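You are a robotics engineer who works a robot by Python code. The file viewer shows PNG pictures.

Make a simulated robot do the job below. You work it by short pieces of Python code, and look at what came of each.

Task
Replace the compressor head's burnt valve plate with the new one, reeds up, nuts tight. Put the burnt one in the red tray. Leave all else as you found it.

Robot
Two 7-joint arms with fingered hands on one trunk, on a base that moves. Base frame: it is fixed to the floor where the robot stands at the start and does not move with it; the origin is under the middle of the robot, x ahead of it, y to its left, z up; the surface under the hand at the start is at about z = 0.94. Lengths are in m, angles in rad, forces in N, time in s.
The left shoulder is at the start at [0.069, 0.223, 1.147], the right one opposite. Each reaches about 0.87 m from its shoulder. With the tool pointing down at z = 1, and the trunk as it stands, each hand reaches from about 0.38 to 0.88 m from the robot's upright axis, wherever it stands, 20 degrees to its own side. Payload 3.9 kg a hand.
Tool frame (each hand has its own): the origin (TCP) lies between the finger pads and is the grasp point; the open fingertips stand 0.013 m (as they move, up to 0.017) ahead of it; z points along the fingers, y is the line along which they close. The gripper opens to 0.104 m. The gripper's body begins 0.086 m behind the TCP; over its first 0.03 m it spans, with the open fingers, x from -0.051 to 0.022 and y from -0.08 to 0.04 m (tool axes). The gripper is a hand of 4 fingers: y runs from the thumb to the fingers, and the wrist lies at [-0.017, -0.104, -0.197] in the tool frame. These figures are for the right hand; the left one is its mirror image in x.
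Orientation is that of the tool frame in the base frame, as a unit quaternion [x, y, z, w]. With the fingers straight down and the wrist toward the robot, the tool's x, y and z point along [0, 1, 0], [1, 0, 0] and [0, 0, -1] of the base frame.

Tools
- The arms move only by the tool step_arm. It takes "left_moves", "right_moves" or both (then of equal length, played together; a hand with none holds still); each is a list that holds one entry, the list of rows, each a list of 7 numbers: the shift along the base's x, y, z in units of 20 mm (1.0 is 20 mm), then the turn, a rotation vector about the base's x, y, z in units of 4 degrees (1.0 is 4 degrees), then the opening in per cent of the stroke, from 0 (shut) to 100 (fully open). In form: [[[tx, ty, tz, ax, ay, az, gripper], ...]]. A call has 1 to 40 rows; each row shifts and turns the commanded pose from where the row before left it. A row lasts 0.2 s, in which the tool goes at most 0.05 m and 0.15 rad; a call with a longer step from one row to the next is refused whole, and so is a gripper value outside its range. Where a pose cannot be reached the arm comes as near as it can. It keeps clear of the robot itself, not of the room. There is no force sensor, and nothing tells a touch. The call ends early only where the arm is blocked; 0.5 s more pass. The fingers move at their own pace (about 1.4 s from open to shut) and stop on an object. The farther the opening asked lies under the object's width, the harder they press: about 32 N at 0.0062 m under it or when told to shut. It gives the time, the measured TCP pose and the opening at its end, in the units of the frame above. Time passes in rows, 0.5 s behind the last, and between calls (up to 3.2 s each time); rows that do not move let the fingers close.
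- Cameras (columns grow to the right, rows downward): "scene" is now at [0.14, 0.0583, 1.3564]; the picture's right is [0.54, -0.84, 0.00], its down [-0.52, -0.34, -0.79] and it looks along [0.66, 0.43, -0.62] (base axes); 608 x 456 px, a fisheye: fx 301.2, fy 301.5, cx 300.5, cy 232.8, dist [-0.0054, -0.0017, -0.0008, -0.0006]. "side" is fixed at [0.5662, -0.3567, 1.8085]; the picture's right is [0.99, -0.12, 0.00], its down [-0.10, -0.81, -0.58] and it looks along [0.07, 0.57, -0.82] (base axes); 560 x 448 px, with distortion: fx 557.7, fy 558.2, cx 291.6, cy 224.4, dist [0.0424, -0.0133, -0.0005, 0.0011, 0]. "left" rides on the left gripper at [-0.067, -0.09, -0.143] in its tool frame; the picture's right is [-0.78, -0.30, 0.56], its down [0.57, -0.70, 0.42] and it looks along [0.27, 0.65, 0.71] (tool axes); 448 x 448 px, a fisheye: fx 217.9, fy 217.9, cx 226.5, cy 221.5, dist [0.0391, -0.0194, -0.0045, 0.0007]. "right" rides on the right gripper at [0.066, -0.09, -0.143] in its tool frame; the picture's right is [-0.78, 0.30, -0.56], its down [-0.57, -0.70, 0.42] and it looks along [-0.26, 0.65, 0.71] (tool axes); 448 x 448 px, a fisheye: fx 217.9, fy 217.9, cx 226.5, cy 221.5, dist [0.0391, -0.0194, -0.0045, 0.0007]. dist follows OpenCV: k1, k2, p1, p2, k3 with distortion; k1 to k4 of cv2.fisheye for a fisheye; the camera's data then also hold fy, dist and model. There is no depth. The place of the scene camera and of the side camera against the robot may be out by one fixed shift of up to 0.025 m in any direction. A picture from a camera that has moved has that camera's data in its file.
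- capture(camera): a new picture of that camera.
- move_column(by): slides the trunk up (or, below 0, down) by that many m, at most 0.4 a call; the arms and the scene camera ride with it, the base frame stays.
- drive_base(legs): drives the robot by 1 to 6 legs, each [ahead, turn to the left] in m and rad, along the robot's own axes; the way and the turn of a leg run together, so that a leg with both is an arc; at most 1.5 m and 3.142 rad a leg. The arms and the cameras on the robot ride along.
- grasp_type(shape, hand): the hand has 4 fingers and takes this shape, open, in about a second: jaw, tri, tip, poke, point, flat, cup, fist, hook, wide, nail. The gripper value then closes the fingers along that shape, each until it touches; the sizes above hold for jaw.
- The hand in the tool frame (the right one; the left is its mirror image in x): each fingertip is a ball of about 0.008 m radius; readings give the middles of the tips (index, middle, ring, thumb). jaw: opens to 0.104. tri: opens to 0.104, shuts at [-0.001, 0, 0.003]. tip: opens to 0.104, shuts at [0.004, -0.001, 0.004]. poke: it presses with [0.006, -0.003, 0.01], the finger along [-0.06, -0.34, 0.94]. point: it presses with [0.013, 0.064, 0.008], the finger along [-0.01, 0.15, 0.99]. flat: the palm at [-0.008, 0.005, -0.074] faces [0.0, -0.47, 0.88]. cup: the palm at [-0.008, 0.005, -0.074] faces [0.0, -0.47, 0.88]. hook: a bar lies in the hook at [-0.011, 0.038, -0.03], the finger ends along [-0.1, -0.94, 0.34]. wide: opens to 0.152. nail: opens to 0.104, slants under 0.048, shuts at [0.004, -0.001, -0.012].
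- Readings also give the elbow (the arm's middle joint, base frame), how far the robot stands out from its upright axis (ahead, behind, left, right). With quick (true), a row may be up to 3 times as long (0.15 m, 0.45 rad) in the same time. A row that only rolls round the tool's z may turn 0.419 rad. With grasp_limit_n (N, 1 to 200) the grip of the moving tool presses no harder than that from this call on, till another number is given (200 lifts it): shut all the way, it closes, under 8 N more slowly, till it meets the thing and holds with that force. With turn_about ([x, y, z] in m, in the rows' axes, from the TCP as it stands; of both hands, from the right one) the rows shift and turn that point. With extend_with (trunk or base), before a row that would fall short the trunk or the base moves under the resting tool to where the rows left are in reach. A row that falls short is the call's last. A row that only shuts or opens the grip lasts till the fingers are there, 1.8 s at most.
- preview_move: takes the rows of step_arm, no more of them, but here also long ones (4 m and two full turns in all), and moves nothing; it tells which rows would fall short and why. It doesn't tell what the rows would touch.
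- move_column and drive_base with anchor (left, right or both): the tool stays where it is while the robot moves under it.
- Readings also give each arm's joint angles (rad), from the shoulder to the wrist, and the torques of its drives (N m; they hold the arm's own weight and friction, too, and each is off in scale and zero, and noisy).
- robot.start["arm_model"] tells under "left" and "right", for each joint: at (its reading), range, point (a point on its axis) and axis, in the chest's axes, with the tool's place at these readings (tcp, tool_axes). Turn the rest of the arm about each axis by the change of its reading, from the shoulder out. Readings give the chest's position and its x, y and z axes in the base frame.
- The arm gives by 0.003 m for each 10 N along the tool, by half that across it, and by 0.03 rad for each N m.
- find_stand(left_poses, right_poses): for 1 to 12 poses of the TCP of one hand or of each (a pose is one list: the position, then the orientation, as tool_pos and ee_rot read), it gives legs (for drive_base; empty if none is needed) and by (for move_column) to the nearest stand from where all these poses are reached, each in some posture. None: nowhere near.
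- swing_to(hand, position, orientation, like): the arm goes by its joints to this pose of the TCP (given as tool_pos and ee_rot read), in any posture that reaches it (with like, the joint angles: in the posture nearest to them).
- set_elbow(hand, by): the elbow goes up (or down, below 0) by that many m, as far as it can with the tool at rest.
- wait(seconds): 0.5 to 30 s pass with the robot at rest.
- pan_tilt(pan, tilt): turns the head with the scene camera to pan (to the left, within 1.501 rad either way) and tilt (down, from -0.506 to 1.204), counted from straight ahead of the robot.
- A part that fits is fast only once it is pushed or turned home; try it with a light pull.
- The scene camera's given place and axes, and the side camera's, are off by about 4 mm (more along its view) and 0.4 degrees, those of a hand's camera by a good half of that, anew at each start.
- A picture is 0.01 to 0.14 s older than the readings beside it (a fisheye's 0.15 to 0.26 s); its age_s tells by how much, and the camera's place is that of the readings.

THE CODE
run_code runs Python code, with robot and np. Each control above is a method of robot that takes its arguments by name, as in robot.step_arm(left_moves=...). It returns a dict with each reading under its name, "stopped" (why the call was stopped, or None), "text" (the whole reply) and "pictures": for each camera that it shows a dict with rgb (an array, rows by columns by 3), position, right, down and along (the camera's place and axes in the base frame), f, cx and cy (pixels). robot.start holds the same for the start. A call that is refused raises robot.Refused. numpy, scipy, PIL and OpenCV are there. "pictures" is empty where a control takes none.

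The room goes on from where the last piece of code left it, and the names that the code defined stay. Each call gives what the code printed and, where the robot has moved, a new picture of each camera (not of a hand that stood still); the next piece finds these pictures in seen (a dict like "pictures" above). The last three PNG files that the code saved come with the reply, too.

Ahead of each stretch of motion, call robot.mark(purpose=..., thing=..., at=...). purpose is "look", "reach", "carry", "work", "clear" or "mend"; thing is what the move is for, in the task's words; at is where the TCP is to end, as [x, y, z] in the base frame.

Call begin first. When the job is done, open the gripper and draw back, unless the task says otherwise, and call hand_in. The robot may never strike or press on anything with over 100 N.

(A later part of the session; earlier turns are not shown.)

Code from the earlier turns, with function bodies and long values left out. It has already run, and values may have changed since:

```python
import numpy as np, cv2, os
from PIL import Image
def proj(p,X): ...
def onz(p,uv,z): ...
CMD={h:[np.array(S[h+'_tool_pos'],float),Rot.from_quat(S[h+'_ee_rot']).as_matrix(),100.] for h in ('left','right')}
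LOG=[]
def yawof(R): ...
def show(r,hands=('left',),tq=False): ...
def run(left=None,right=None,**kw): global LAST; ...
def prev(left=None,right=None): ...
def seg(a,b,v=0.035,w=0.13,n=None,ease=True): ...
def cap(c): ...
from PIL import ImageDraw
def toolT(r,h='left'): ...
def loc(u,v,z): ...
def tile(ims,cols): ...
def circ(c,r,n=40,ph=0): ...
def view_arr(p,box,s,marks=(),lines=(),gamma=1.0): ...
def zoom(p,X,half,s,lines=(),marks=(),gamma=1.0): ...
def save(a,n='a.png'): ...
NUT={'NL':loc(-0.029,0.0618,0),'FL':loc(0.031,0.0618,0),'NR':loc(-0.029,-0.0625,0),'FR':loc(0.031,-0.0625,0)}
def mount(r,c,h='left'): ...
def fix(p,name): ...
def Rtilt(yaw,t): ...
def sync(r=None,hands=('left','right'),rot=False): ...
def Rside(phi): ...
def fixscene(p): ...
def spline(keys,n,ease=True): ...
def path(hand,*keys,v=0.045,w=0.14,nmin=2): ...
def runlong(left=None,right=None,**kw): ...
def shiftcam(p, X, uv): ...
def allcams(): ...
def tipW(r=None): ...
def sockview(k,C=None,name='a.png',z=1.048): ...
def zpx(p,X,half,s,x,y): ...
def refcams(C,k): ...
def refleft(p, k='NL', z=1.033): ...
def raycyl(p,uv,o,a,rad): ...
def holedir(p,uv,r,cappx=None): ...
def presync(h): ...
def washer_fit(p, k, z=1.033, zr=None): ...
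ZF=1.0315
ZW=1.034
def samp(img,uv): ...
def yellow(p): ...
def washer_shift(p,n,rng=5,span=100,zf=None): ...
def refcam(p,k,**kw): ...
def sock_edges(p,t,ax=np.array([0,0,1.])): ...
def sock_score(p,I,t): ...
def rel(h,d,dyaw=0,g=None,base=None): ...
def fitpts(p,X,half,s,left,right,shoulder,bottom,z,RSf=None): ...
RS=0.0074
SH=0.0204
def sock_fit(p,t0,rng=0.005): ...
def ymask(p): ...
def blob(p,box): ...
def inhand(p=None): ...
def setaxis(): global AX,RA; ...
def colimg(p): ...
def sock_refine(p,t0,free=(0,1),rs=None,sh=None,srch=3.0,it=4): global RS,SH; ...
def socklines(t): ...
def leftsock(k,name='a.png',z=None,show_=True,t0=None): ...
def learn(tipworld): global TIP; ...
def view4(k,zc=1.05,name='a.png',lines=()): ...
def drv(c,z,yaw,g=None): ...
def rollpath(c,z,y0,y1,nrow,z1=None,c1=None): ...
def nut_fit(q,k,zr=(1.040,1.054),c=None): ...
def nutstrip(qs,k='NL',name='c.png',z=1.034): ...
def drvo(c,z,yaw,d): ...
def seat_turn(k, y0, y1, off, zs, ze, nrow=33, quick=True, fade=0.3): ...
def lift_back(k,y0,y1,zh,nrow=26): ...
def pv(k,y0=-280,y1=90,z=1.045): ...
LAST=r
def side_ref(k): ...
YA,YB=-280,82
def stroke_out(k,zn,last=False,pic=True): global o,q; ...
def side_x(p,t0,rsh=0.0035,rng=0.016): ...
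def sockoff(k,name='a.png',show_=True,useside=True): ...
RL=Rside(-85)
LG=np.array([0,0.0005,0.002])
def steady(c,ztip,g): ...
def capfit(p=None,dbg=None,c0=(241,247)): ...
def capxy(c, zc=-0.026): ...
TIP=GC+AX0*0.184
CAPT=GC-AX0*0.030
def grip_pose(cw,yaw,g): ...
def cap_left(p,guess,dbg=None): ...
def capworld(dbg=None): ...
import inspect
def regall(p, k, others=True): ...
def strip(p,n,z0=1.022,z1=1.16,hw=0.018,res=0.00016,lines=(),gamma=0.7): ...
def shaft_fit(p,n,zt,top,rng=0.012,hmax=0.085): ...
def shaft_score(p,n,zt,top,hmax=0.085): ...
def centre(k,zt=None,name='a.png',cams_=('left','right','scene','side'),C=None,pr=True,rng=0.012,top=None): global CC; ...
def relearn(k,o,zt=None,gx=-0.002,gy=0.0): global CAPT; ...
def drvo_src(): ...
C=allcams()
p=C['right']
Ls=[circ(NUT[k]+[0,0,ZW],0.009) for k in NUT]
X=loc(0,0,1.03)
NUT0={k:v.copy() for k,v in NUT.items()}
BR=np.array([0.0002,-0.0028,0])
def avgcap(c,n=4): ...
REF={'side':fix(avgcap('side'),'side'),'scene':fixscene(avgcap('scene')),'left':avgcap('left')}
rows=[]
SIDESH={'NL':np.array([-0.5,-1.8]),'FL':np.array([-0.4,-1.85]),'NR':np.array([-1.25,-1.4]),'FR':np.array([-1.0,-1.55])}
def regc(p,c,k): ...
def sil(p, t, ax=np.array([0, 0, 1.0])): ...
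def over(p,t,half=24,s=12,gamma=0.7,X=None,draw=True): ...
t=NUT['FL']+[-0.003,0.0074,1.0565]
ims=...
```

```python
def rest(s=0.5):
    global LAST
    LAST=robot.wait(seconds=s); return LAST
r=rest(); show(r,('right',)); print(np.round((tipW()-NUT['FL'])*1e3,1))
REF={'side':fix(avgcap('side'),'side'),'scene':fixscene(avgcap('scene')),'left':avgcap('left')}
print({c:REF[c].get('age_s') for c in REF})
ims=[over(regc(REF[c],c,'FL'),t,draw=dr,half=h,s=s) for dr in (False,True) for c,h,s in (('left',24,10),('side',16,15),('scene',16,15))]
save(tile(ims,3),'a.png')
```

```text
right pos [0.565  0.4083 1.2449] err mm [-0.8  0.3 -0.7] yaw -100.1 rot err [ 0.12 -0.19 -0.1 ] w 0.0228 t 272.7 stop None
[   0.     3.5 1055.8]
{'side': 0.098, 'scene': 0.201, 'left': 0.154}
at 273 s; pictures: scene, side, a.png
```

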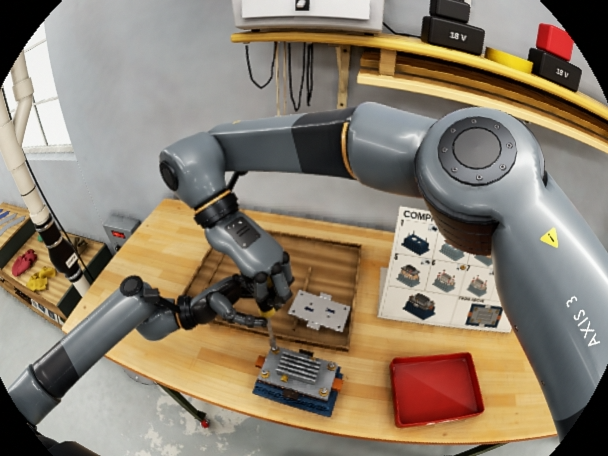

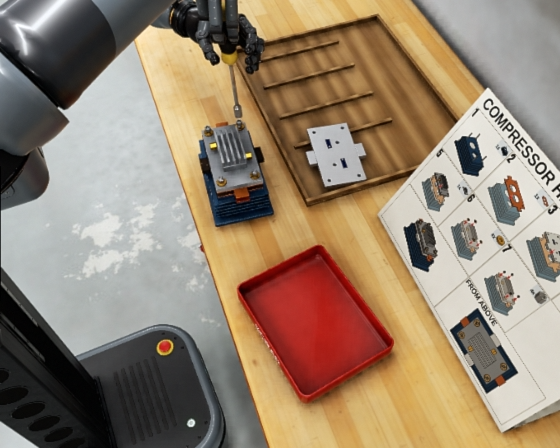

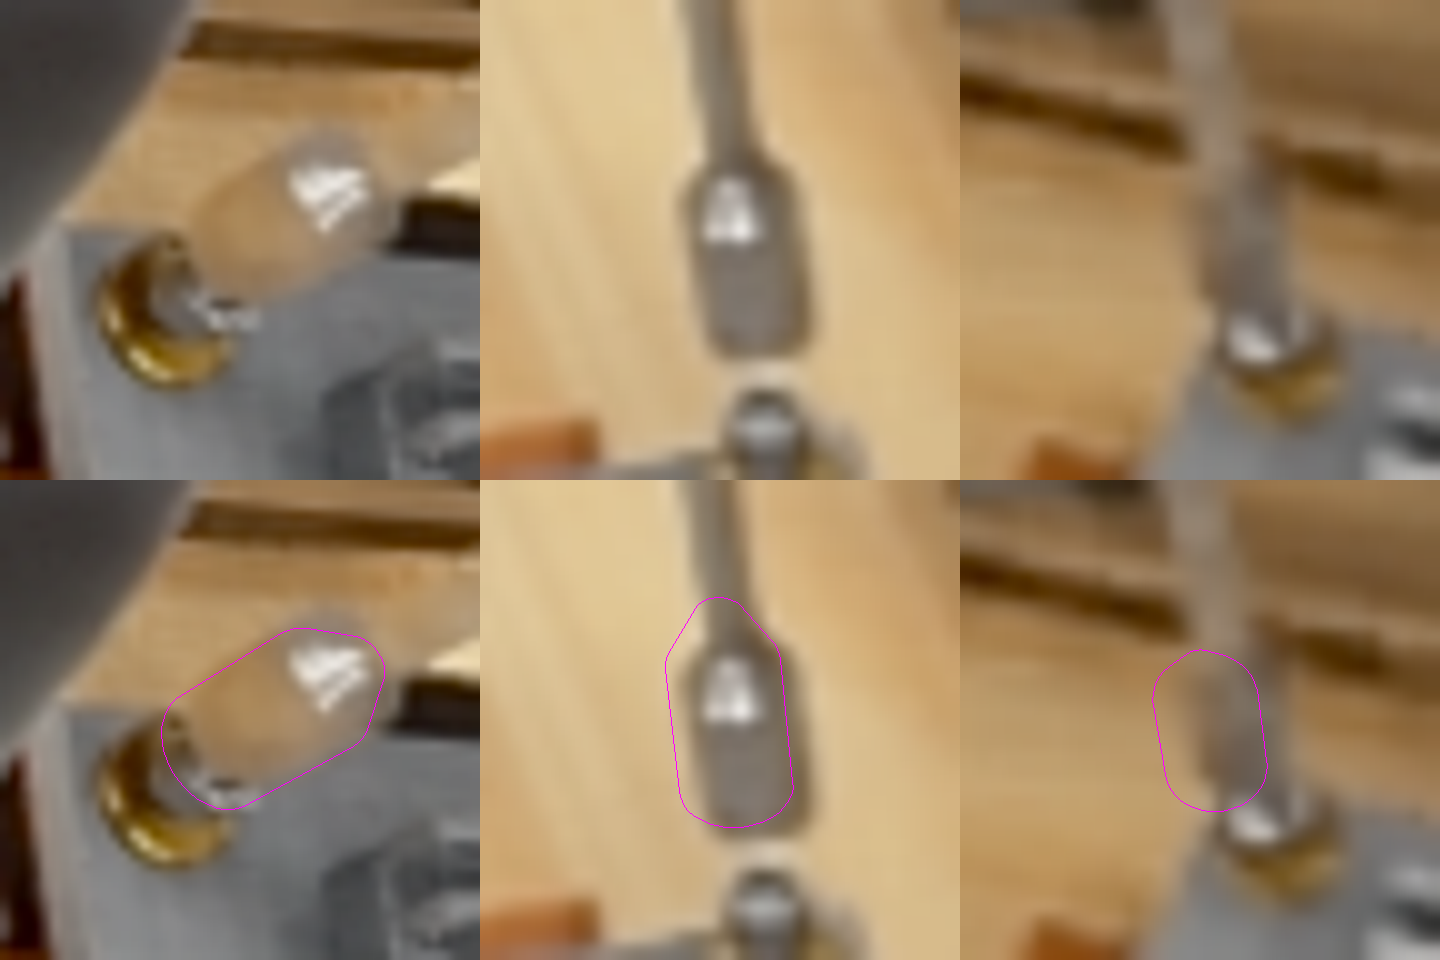

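```python
src=inspect.getsource(centre).replace("q=refcam(C[c],k,rng=3.5)","q=regc(C[c],c,k)").replace("F[c]=(q,sc,e,st,L,S); T=T+np.interp(","F[c]=(q,sc,e,st,L,S); T=T+(0.4 if c=='left' else 1)*np.interp("); exec(src)
n=NUT['FL']
o=centre('FL',cams_=('left','scene','side'),name='b.png')
o=np.array([0.0001,0.0047]); relearn('FL',o,zt=1.0572); print(TIP,CAPT,AX)
print(pv('FL',-100,YB,1.043))
robot.mark(purpose='work',thing='far-left nut',at=drv(n,1.043,YB)[0].tolist())
def seat_turn(k,y0,y1,off,zs,ze,nrow=33,quick=True,fade=0.3,hold=0):
    n=NUT[k]; zh=(CMD['right'][0]+CMD['right'][1]@TIP)[2]; d=(CMD['right'][0]+CMD['right'][1]@TIP-n)[:2]-np.array(off[:2])
    bz=tipW()[2]-zh; bz=bz+1.0e-3 if bz<-1.5e-3 else 0
    zm=min(zh-0.001,zs+0.007)
    Rp=[drvo(n,(zh+zm)/2,y0,d),drvo(n,zm,y0,d),drvo(n,(zm+zs-bz)/2,y0,d),drvo(n,zs-bz,y0,d)]
    P_=rollpath(n,zs-bz,y0,y1,nrow,z1=ze-bz)
    for i,(p,R,g) in enumerate(P_):
        f=1-(1-fade)*np.clip((i-4)/10,0,1); Rp.append((p+np.array([d[0],d[1],0])*f,R,g))
    return run(right=Rp+[Rp[-1]]*hold,quick=quick)
r=seat_turn('FL',-100,YB,o,1.043,1.043,nrow=18); show(r,('right',),True); print(np.round((tipW()-n)*1e3,1))
o=centre('FL'); print(capfit())
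```

```text
tip-nut mm [-0.5  4.7] res [ 0.5 -0.4  0.3] top [-5.1  5.3] TCP [   1.3    2.7 1244.9]
[-0.002  -0.0066  0.1876] [-0.002  0.001 -0.029] [-0.     -0.0352  0.9994]
every row is in reach
right pos [0.5615 0.4066 1.2293] err mm [-0.2  0.9 -1.4] yaw 81.8 rot err [ 0.19  0.24 -0.14] w 0.0209 t 277.6 stop None
   q [1.897, 0.813, -1.799, 1.868, -1.44, 0.473, -2.829] tq [15.93, 5.14, 8.49, -3.46, 0.79, -0.98, 0.12] tips [[0.0084, 0.0174, 0.0044], [-0.0111, 0.0194, 0.0043], [-0.0298, -0.0043, -0.0631], [0.0001, -0.02, 0.0037]]
[  -1.     1.3 1041.6]
 tip-nut mm [ 0.3 -1.8] res [ 1.4  0.  -1.   0.5] top [ 2.6 -0.2] TCP [  -2.2    1.  1229.3]
(array([256.3665, 253.7516]), np.float64(0.4635847906785866))
at 278 s; pictures: scene, right, side, b.png, a.png
```

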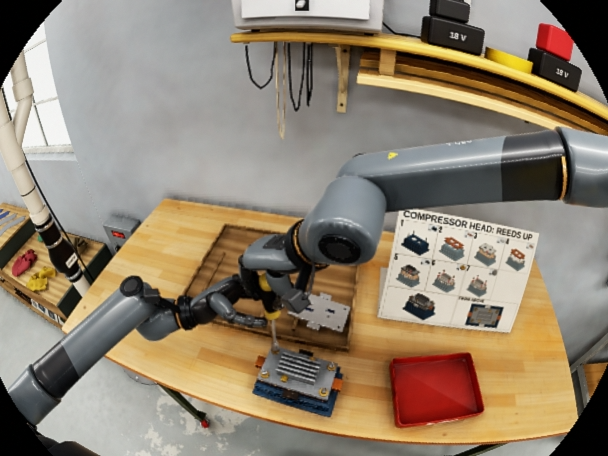

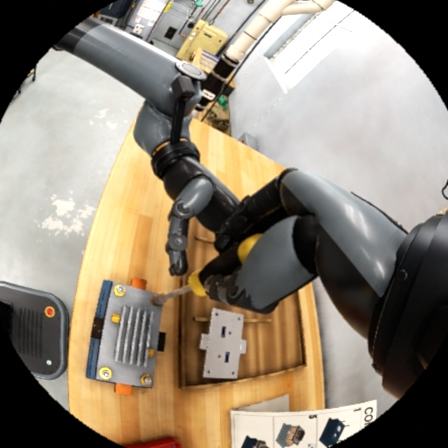

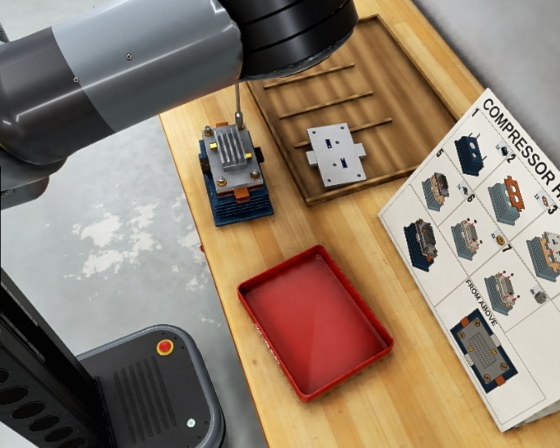

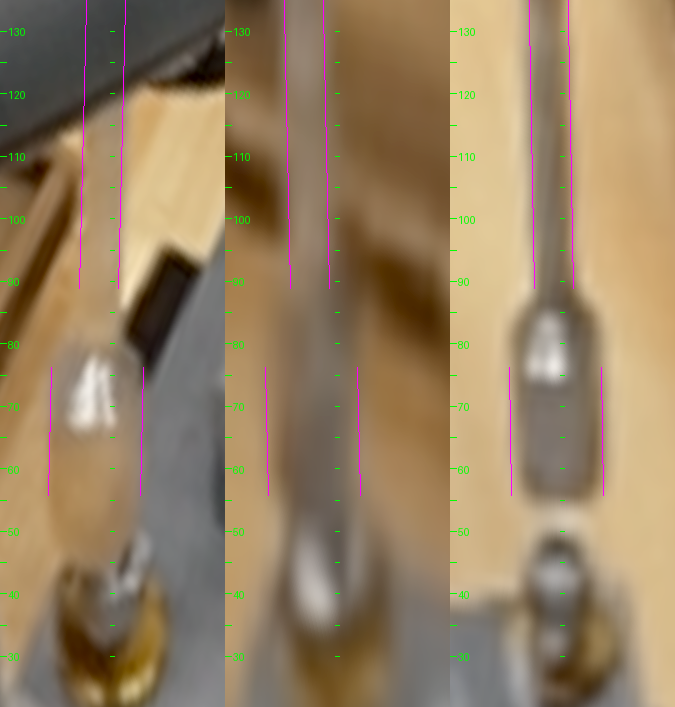

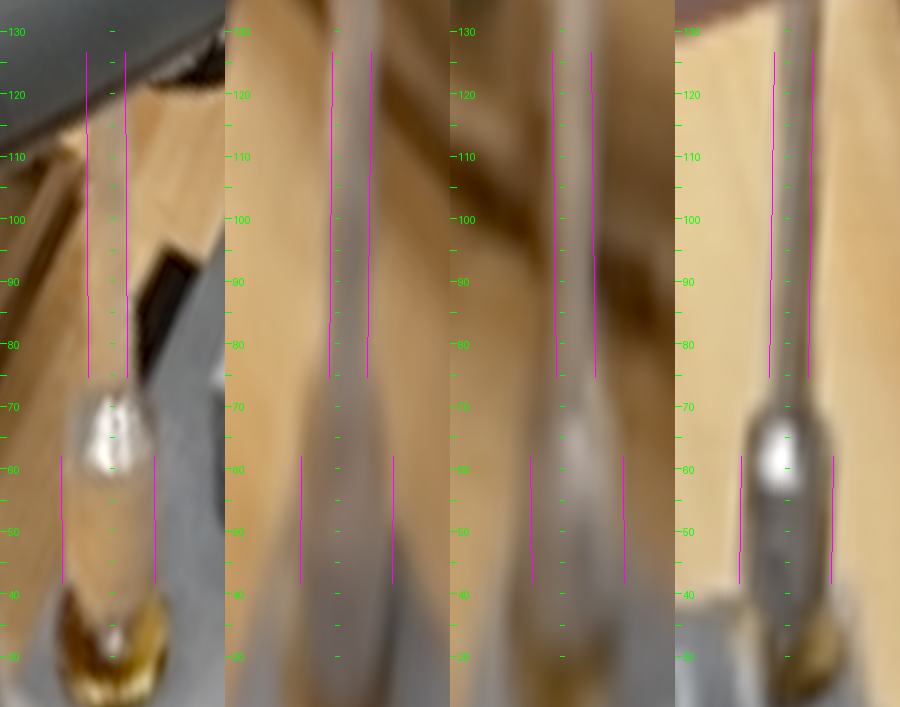

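```python
GRIP=20; OPENR=48; CAGE=42
def regrip(k,y0,y1,z0,z1=None,nrow=24):
    n=NUT[k]; z1=z0 if z1 is None else z1; pl,_,_=CMD['left']; presync('right'); p,R,g=CMD['right']
    Rp=[(p,R,g),(p,R,OPENR)]+[(a,b,OPENR) for a,b,c in rollpath(n,z0,y0,y1,nrow,z1=z1)]
    e=drv(n,z1,y1); Rp+=[(e[0],e[1],OPENR-12),e,e,e]
    Lp=[(pl,RL,0)]*(len(Rp)-1)+[(pl,RL,CAGE)]
    return run(left=Lp,right=Rp,quick=True)
def rep(k,r=None):
    r=LAST if r is None else r; T=np.array(r['right_fingertips'])*1e3
    print(' t',r['clock'],'tip',np.round((tipW(r)-NUT[k])*1e3,1),'err',np.round((np.array(r['right_tool_pos'])-CMD['right'][0])*1e3,1),'yaw %.1f'%yawof(toolT(r,'right')[1]),'w',r['right_width'],'idx',T[0,:2],'mid',T[1,:2],'th',T[3,:2],'tq7',r['right_joint torques'][-1],'Lw',r['left_width'],r['stopped'] or '')
robot.mark(purpose='work',thing='far-left nut',at=drv(n,1.042,YA)[0].tolist())
r=regrip('FL',YB,YA,1.042); rep('FL'); show(r,('left','right'),True)
o=centre('FL'); print(capfit())
```

```text
t 288.1 tip [  -1.3    1.1 1040.1] err [-0.3  1.3 -1.9] yaw 79.8 w 0.0236 idx [ 7.7 17.3] mid [-11.1  19.4] th [  0.3 -19.2] tq7 0.1 Lw 0.0429 
left pos [0.5626 0.4094 1.1911] err mm [-0.2 -0.9 -0.4] yaw 4.9 rot err [ 0.    0.   -0.07] w 0.0429 t 288.1 stop None
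   q [-0.152, 0.932, -0.188, 2.047, 2.412, -0.707, 0.016] tq [6.57, 8.7, 6.7, 5.94, 0.63, -0.01, -0.27] tips [[-0.0082, 0.0303, 0.0044], [0.0115, 0.0292, 0.0043], [0.0321, 0.0299, -0.0002], [0.0002, -0.0293, 0.0039]]
right pos [0.5614 0.4072 1.2278] err mm [-0.3  1.3 -1.9] yaw 79.8 rot err [-0.03  0.3  -0.21] w 0.0236 t 288.1 stop None
   q [2.313, 0.646, -2.328, 2.004, -0.297, 0.005, 2.599] tq [15.42, 6.0, 4.78, -5.5, 0.51, -0.69, 0.1] tips [[0.0077, 0.0173, 0.0031], [-0.0111, 0.0194, 0.0043], [-0.0307, -0.0033, -0.0666], [0.0003, -0.0192, 0.0017]]
 tip-nut mm [-0.8 -0.6] res [ 0.9 -0.2 -0.1  0.5] top [ 2.6 -0.9] TCP [  -2.3    1.6 1227.8]
(array([256.3175, 252.217 ]), np.float64(0.5068142471093147))
at 288 s; pictures: scene, left, side, a.png
```

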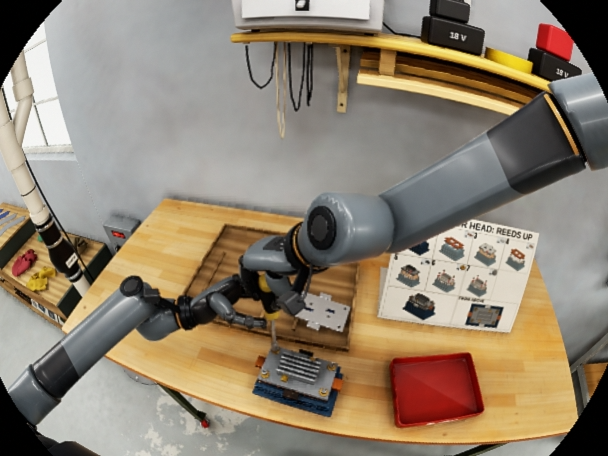

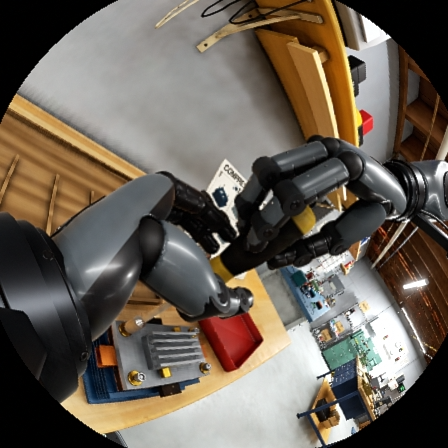

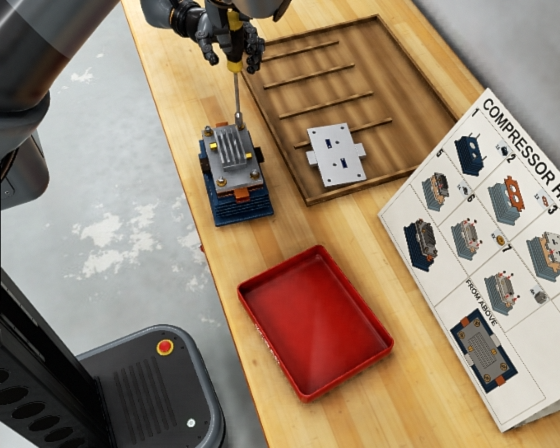

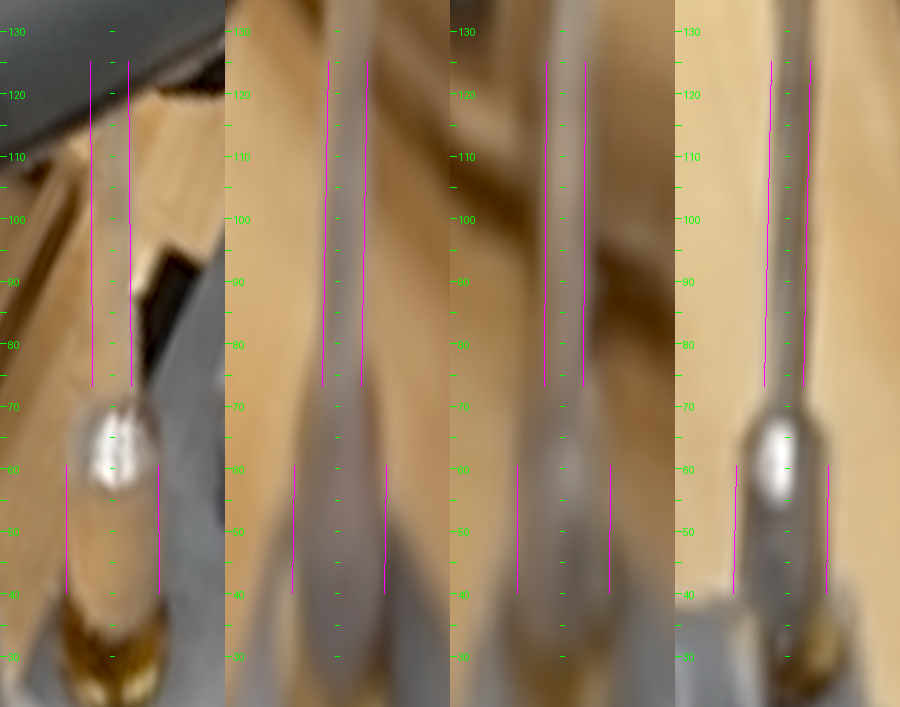

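```python
def setgrip(gx,gy=0.0,L=0.1876,lean=-0.035):
    global TIP,CAPT
    TIP=np.array([gx,gy+lean*L,L]); CAPT=np.array([gx,gy-lean*0.029,-0.029]); setaxis()
def turn(k,y0,y1,z0,z1,nrow=33,**kw):
    n=NUT[k]; p0=CMD['right'][0]; P_=rollpath(n,z0,y0,y1,nrow,z1=z1); d=p0-drv(n,z0,y0)[0]
    return run(right=[(p+d*max(0,1-(i+1)/4),R,g) for i,(p,R,g) in enumerate(P_)],quick=True,**kw)
setgrip(-0.004)
robot.mark(purpose='work',thing='far-left nut',at=drv(n,1.0415,YB)[0].tolist())
r=turn('FL',YA,YB,1.0415,1.0415); rep('FL')
o=centre('FL'); print(capfit())
```

```text
t 295.3 tip [  -1.4   -0.3 1039.2] err [-0.5  0.6 -2.3] yaw 82.1 w 0.0236 idx [ 7.7 17.3] mid [-11.1  19.4] th [ -0.1 -19.6] tq7 0.08 Lw 0.0429 
 tip-nut mm [-0.3 -0.3] res [ 0.8  0.  -0.9  0.4] top [-0.1 -1.8] TCP [  -4.5    1.1 1226.9]
(array([255.9113, 253.1465]), np.float64(0.5477857023471591))
at 295 s; pictures: scene, side, a.png
```

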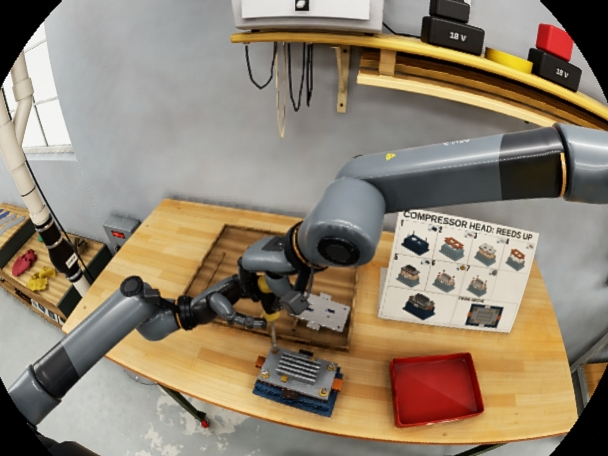

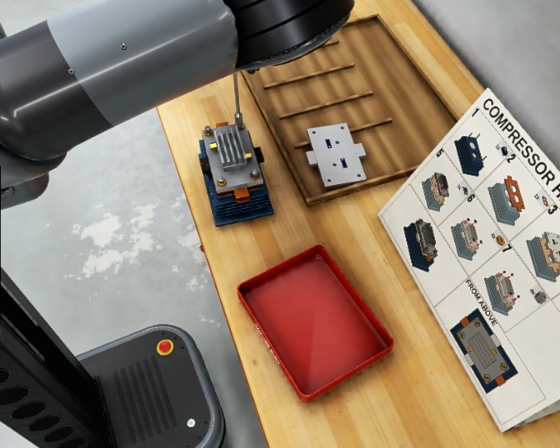

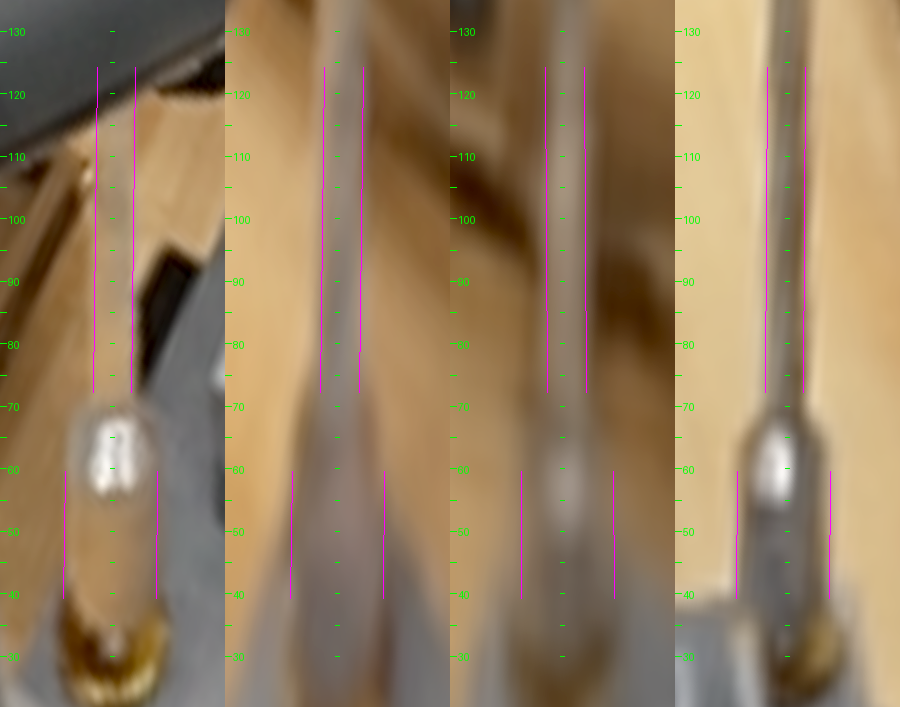

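```python
presync('right')
robot.mark(purpose='clear',thing='far-left nut',at=rel('right',[0,0,0.022])[0].tolist())
dz=[0.002,0.005,0.008,0.012,0.017,0.021,0.022,0.022]
r=run(left=[rel('left',[-0.0005*i/7,-0.002*i/7,d]) for i,d in enumerate(dz)],right=[rel('right',[0,0,d]) for d in dz]); rep('FL'); show(r,('left','right'))
o=centre('FL'); print(capfit())
q=refcam(cap('left'),'FL',rng=5); sd=fix(cap('side'),'side')
save(np.vstack([np.hstack([zoom(q,NUT[k]+[0,0,1.044],22,14,gamma=0.7) for k in ('FL','NL')]),np.hstack([zoom(sd,NUT[k]+[0,0,1.044],14,22,gamma=0.7) for k in ('FL','NL')])]),'b.png')
print(nut_fit(q,'FL',(1.042,1.049)),nut_fit(refcam(q,'NL'),'NL',(1.042,1.049)))
```

```text
t 297.5 tip [  -2.6    0.1 1063.4] err [-1.4  0.2 -0.1] yaw 82.1 w 0.0215 idx [ 8.1 16.2] mid [-11.1  19.4] th [  0.4 -21.4] tq7 0.11 Lw 0.0429 
left pos [0.5621 0.4074 1.2139] err mm [-0.2 -0.9  0.4] yaw 4.9 rot err [ 0.23  0.01 -0.07] w 0.0429 t 297.5 stop None
right pos [0.5583 0.4063 1.2511] err mm [-1.4  0.2 -0.1] yaw 82.1 rot err [-0.02  0.37  0.09] w 0.0215 t 297.5 stop None
 tip-nut mm [1.4 1.8] res [-1.1  1.9 -0.5 -0.8] top [-0.4 -2.3] TCP [  -5.4    0.7 1251.1]
(array([255.0735, 254.7852]), np.float64(1.4583008519934235))
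(np.float64(1.04708), np.float64(1.8), np.float64(6.63)) (np.float64(1.04635), np.float64(-12.7), np.float64(12.0))
at 297 s; pictures: scene, right, left, side, a.png, b.png
```

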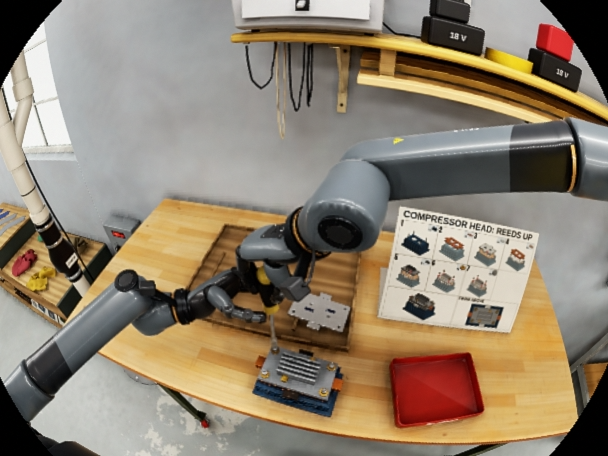

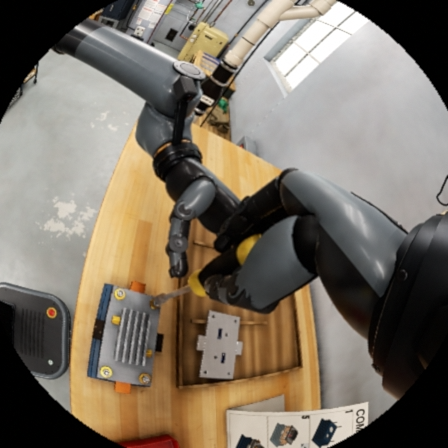

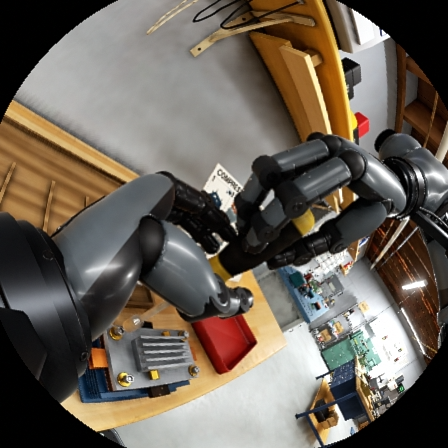

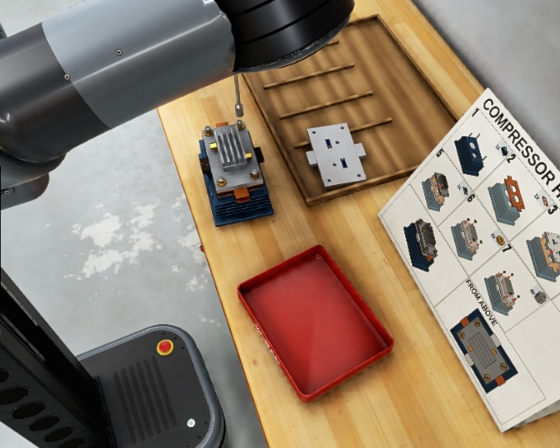

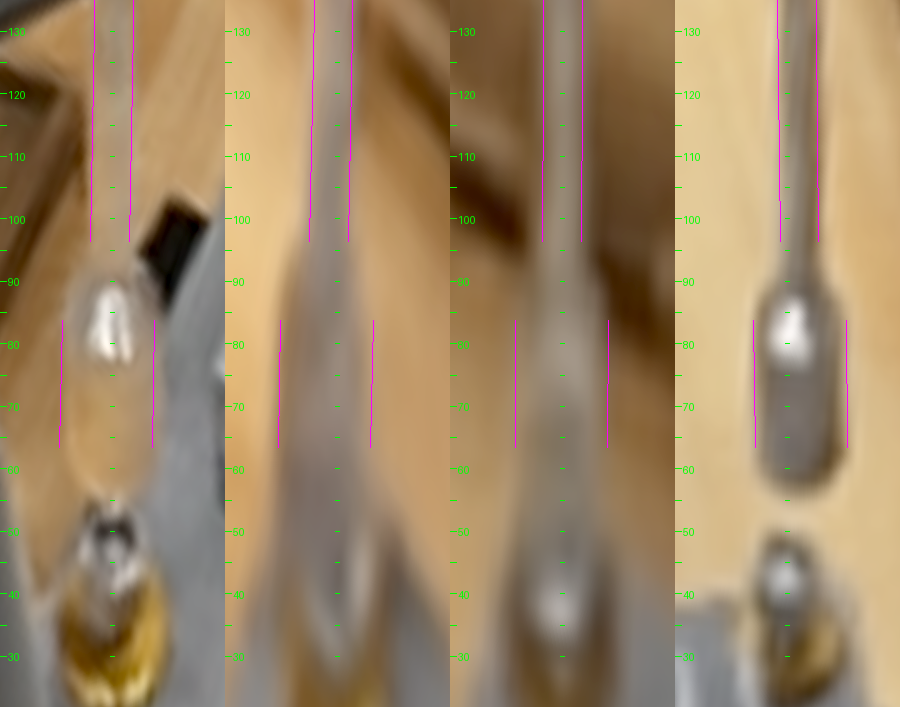

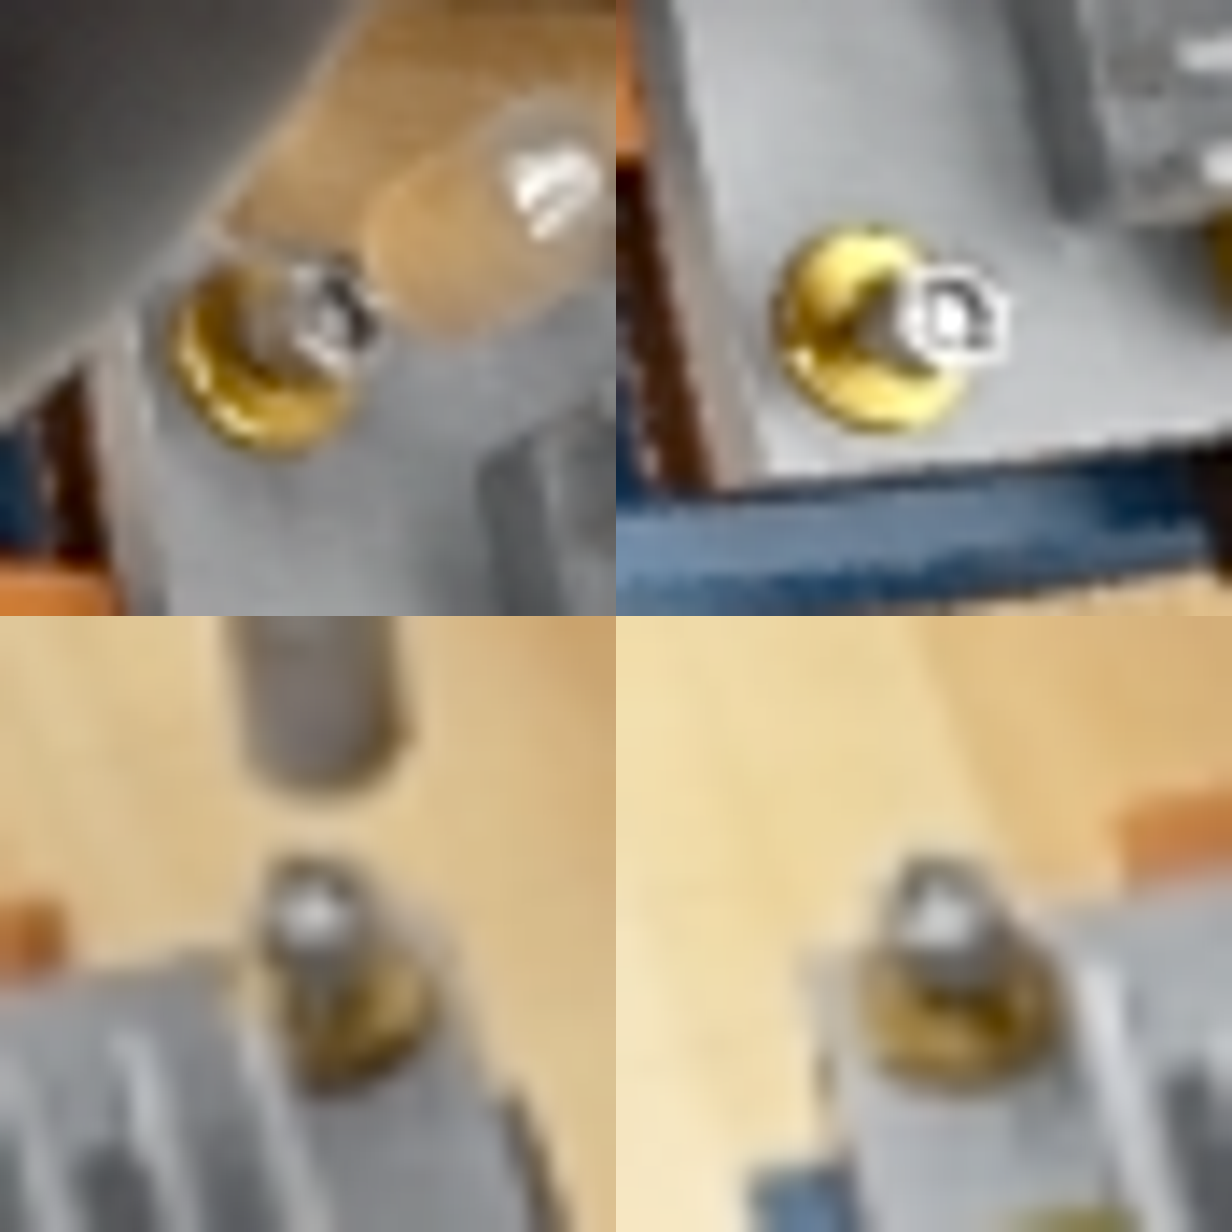

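```python
def hop(k0,k1,y0,y1,z0,z1,off0=(0,0),off1=(0,0),nrow=26,zvia=None):
    # left takes the driver and carries it from over k0 to over k1 while the right winds back and regrips
    n0=NUT[k0]; n1=NUT[k1]; pl,_,_=CMD['left']; presync('right'); p,R,g=CMD['right']; d0=p-drv(n0,z0,y0)[0]; d1=np.array([off1[0],off1[1],0.])
    Rp=[(p,R,g),(p,R,OPENR)]; Lp=[(pl,RL,0)]*2
    for i in range(1,nrow+1):
        s=i/nrow; a=0.15; e=(s*s/(2*a) if s<a else (s-a/2 if s<1-a else 1-a-(1-s)**2/(2*a)))/(1-a)
        u=min(1,s/0.85); u=3*u*u-2*u**3; v=np.clip((s-0.75)/0.25,0,1); v=3*v*v-2*v**3
        z=z0+(z1-z0)*v+(0 if zvia is None else (zvia-z0)*min(1,s/0.15)*(1-v)); c=n0+(n1-n0)*u; q=drv(c,z,y0+(y1-y0)*e)
        Rp.append((q[0]+d0*max(0,1-i/4)+d1*min(1,i/4),q[1],OPENR)); Lp.append((pl+(c-n0)+[0,0,z-z0],RL,0))
    e=Rp[-1]; Rp+=[(e[0],e[1],OPENR-12),(e[0],e[1],GRIP),(e[0],e[1],GRIP),(e[0],e[1],GRIP)]; Lp+=[Lp[-1]]*3+[(Lp[-1][0],RL,CAGE)]
    return Lp,Rp
setgrip(0.0)
Lp,Rp=hop('FL','FR',YB,YA,1.0634,1.055,off1=(0,-0.0015))
print(prev(Lp,Rp)[:400])
robot.mark(purpose='carry',thing='nut driver',at=Rp[-1][0].tolist())
r=run(left=Lp,right=Rp,quick=True); r=rest(); rep('FR'); show(r,('left','right'))
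o=centre('FR'); print(capfit())
```

```text
every row is in reach
left fingertips at the last pose, as now bent (base frame): [[0.611, 0.284, 1.214], [0.611, 0.284, 1.194], [0.611, 0.288, 1.173], [0.552, 0.28, 1.205]]
right fingertips at the last pose, as now bent (base frame): [[0.578, 0.3, 1.238], [0.597, 0.3, 1.238], [0.611, 0.27, 1.304], [0.579, 0.261, 1.238]]
 t 308.9 tip [  -0.6   -1.6 1053.7] err [ 0.4 -0.  -1.3] yaw 79.9 w 0.0244 idx [ 8.6 20.4] mid [-10.6  19.6] th [ -0.3 -19.1] tq7 0.11 Lw 0.0437 
left pos [0.581  0.2848 1.2052] err mm [-0.7 -0.8  0.1] yaw 4.9 rot err [ 0.23  0.01 -0.07] w 0.0437 t 308.9 stop None
right pos [0.5835 0.2813 1.2414] err mm [ 0.4 -0.  -1.3] yaw 79.9 rot err [-0.02  0.29 -0.09] w 0.0244 t 308.9 stop None
 tip-nut mm [-10.6   0.6] res [-0.7 -0.2  1.5 -0.1] top [ 2.1 -1.6] TCP [   0.4   -1.5 1241.4]
(array([252.9152, 249.5002]), np.float64(0.5477687486146593))
at 309 s; pictures: scene, right, left, side, a.png
```

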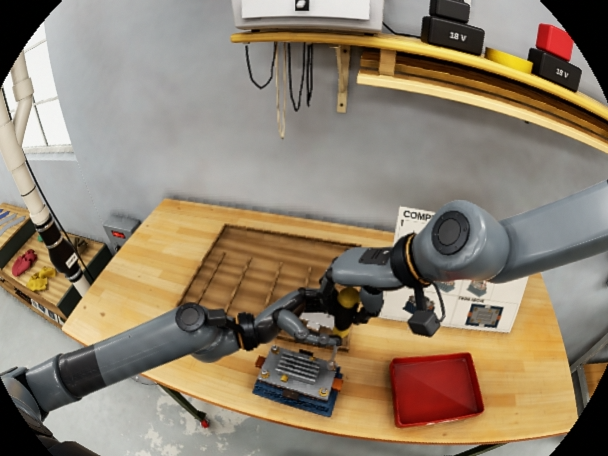

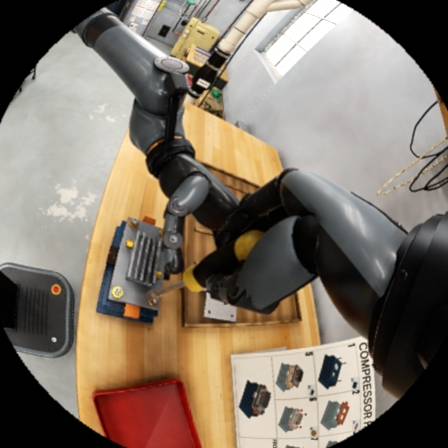

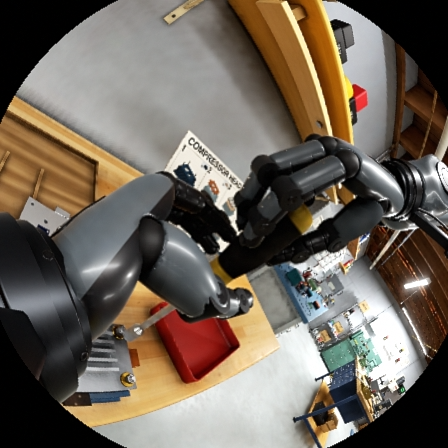

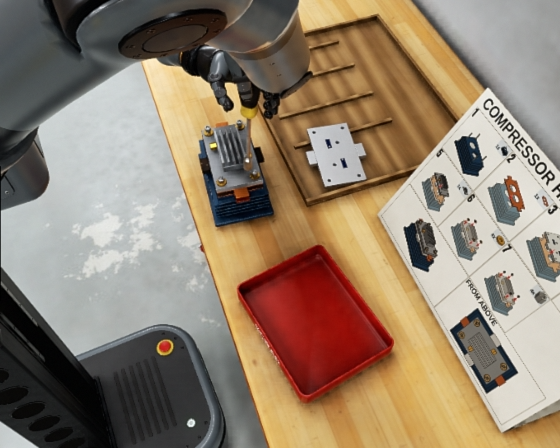

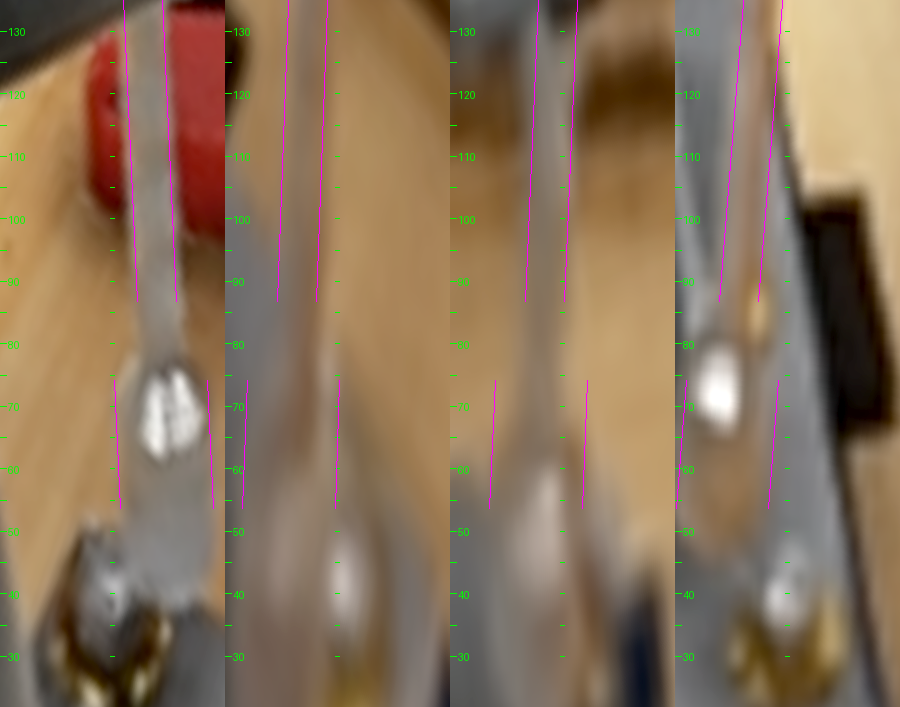

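```python
k='FR'; n=NUT[k]
relearn(k,np.array([-0.0104,0.0004]),zt=1.0535,gx=-0.0017,gy=0.0); print(TIP,AX)
print(pv(k,YA,YB,1.039))
def cage(k,ztip,g=None,off=(-0.0005,-0.002)):
    return (np.array([NUT0[k][0]+off[0],NUT0[k][1]+off[1],ztip+0.150])-RL@LG,RL,CAGE if g is None else g)
def hover(k,z,yaw,o=None,nmin=4,hold=3):
    n=NUT[k]; p,R,g=CMD['right']; d=(p+R@TIP)[:2]-(tipW())[:2]
    tgt=drvo(n,z,yaw,d*0.7)
    Rp=path('right',tgt,v=0.01,w=0.03,nmin=nmin); Lp=seg(tuple(CMD['left']),cage(k,z-0.002),n=len(Rp))
    return run(left=Lp+[Lp[-1]]*hold,right=Rp+[Rp[-1]]*hold)
robot.mark(purpose='reach',thing='far-right nut',at=drv(n,1.050,YA)[0].tolist())
r=hover(k,1.051,YA); rep(k); show(r,('left','right'))
o=centre(k); print(capfit())
```

```text
[ 0.01   -0.0063  0.1878] [ 0.0623 -0.0336  0.9975]
every row is in reach
 t 310.3 tip [   0.    -0.6 1049.9] err [-0.1 -0.3 -1.1] yaw 79.8 w 0.0243 idx [ 8.6 20.4] mid [-10.6  19.6] th [ -0.3 -19.1] tq7 0.02 Lw 0.0437 
left pos [0.5827 0.2856 1.1993] err mm [1.  0.  0.3] yaw 4.9 rot err [ 0.23  0.01 -0.07] w 0.0437 t 310.3 stop None
right pos [0.5817 0.2829 1.2381] err mm [-0.1 -0.3 -1.1] yaw 79.8 rot err [-0.11  0.07 -0.23] w 0.0243 t 310.3 stop None
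 tip-nut mm [-1.2 -1. ] res [ 0.  -0.2  0.3  0.1] top [ 1.3 -0.5] TCP [  -1.4    0.1 1238.1]
(array([252.7527, 249.3831]), np.float64(0.4292389468937465))
at 310 s; pictures: scene, right, left, side, a.png
```

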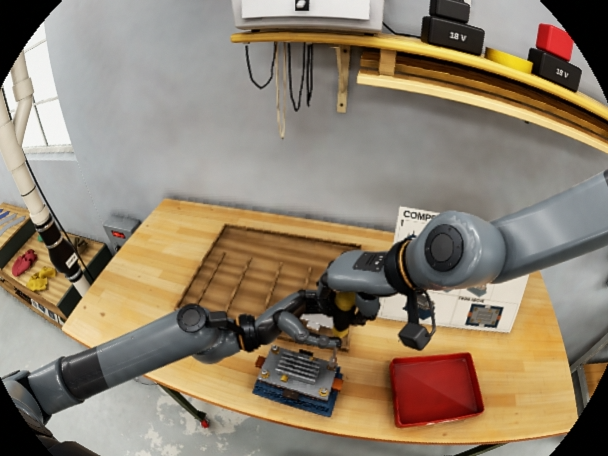

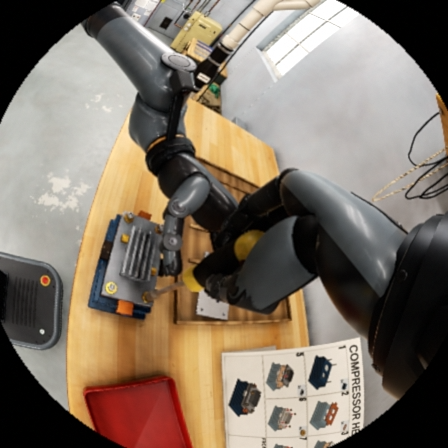

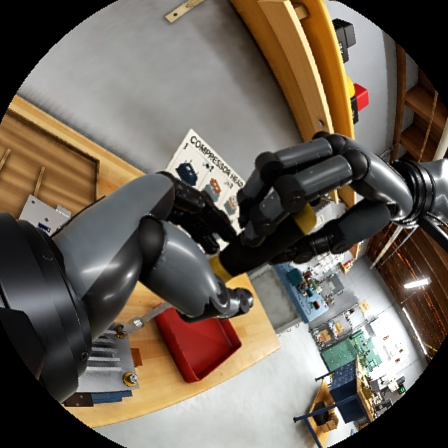

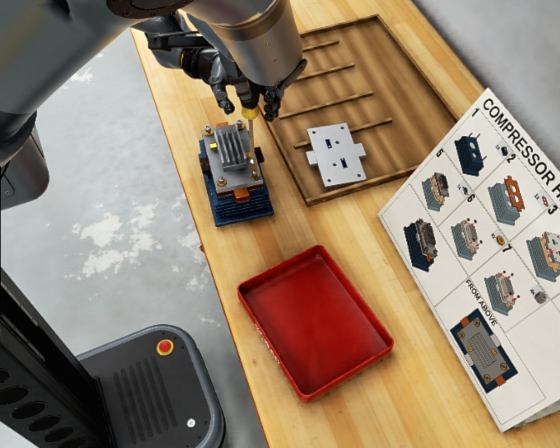

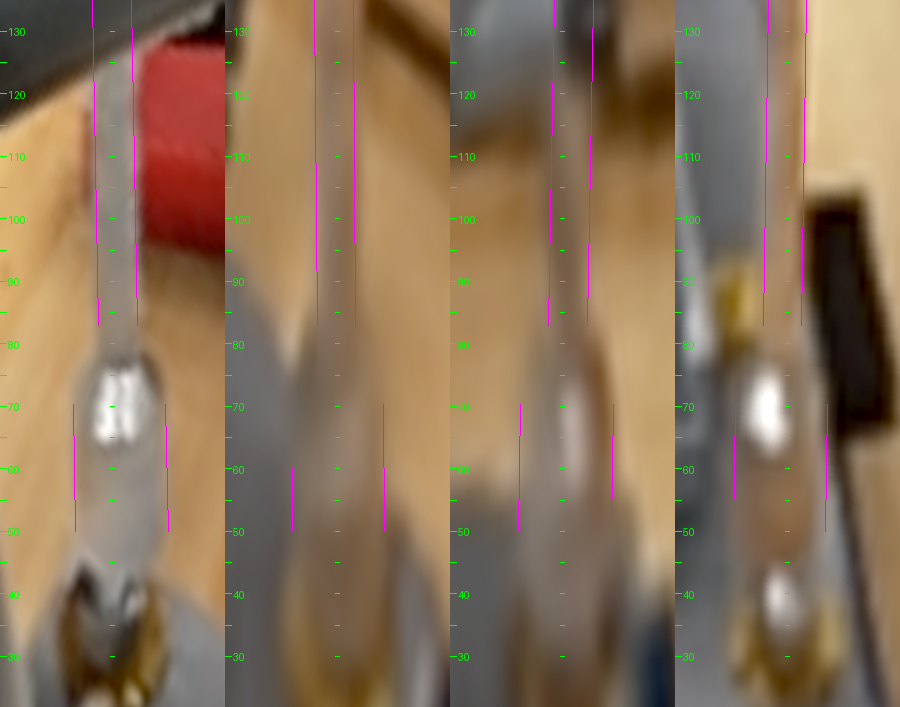

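```python
def seat_turn(k,y0,y1,off,zs,ze,nrow=33,fade=0.3,lz=1.039,**kw):
    n=NUT[k]; zh=(CMD['right'][0]+CMD['right'][1]@TIP)[2]; d=(CMD['right'][0]+CMD['right'][1]@TIP-n)[:2]-np.array(off[:2])
    Rp=[drvo(n,zh+(zs-zh)*s,y0,d) for s in (0.05,0.3,0.6,0.85,1)]
    for i,(p,R,g) in enumerate(rollpath(n,zs,y0,y1,nrow,z1=ze)):
        f=1-(1-fade)*np.clip((i-4)/10,0,1); Rp.append((p+np.array([d[0],d[1],0])*f,R,g))
    Lp=seg(tuple(CMD['left']),cage(k,lz),n=5)
    return run(left=Lp,right=Rp,quick=True,**kw)
robot.mark(purpose='work',thing='far-right nut',at=drv(n,1.0385,YB)[0].tolist())
r=seat_turn(k,YA,YB,o,1.0385,1.0385); rep(k)
o=centre(k); print(capfit())
```

```text
t 318.5 tip [  -0.4    0.1 1036.2] err [-0.3  0.7 -2.3] yaw 81.9 w 0.0242 idx [ 8.6 20.4] mid [-10.6  19.6] th [ -0.3 -19.1] tq7 0.1 Lw 0.0437 
 tip-nut mm [ 0.5 -1. ] res [ 0.2 -0.  -0.1  0.1] top [-2.6  3.6] TCP [  -1.5    1.3 1224.4]
(array([251.2605, 250.4423]), np.float64(0.5468229434464328))
at 319 s; pictures: scene, right, left, side, a.png
```

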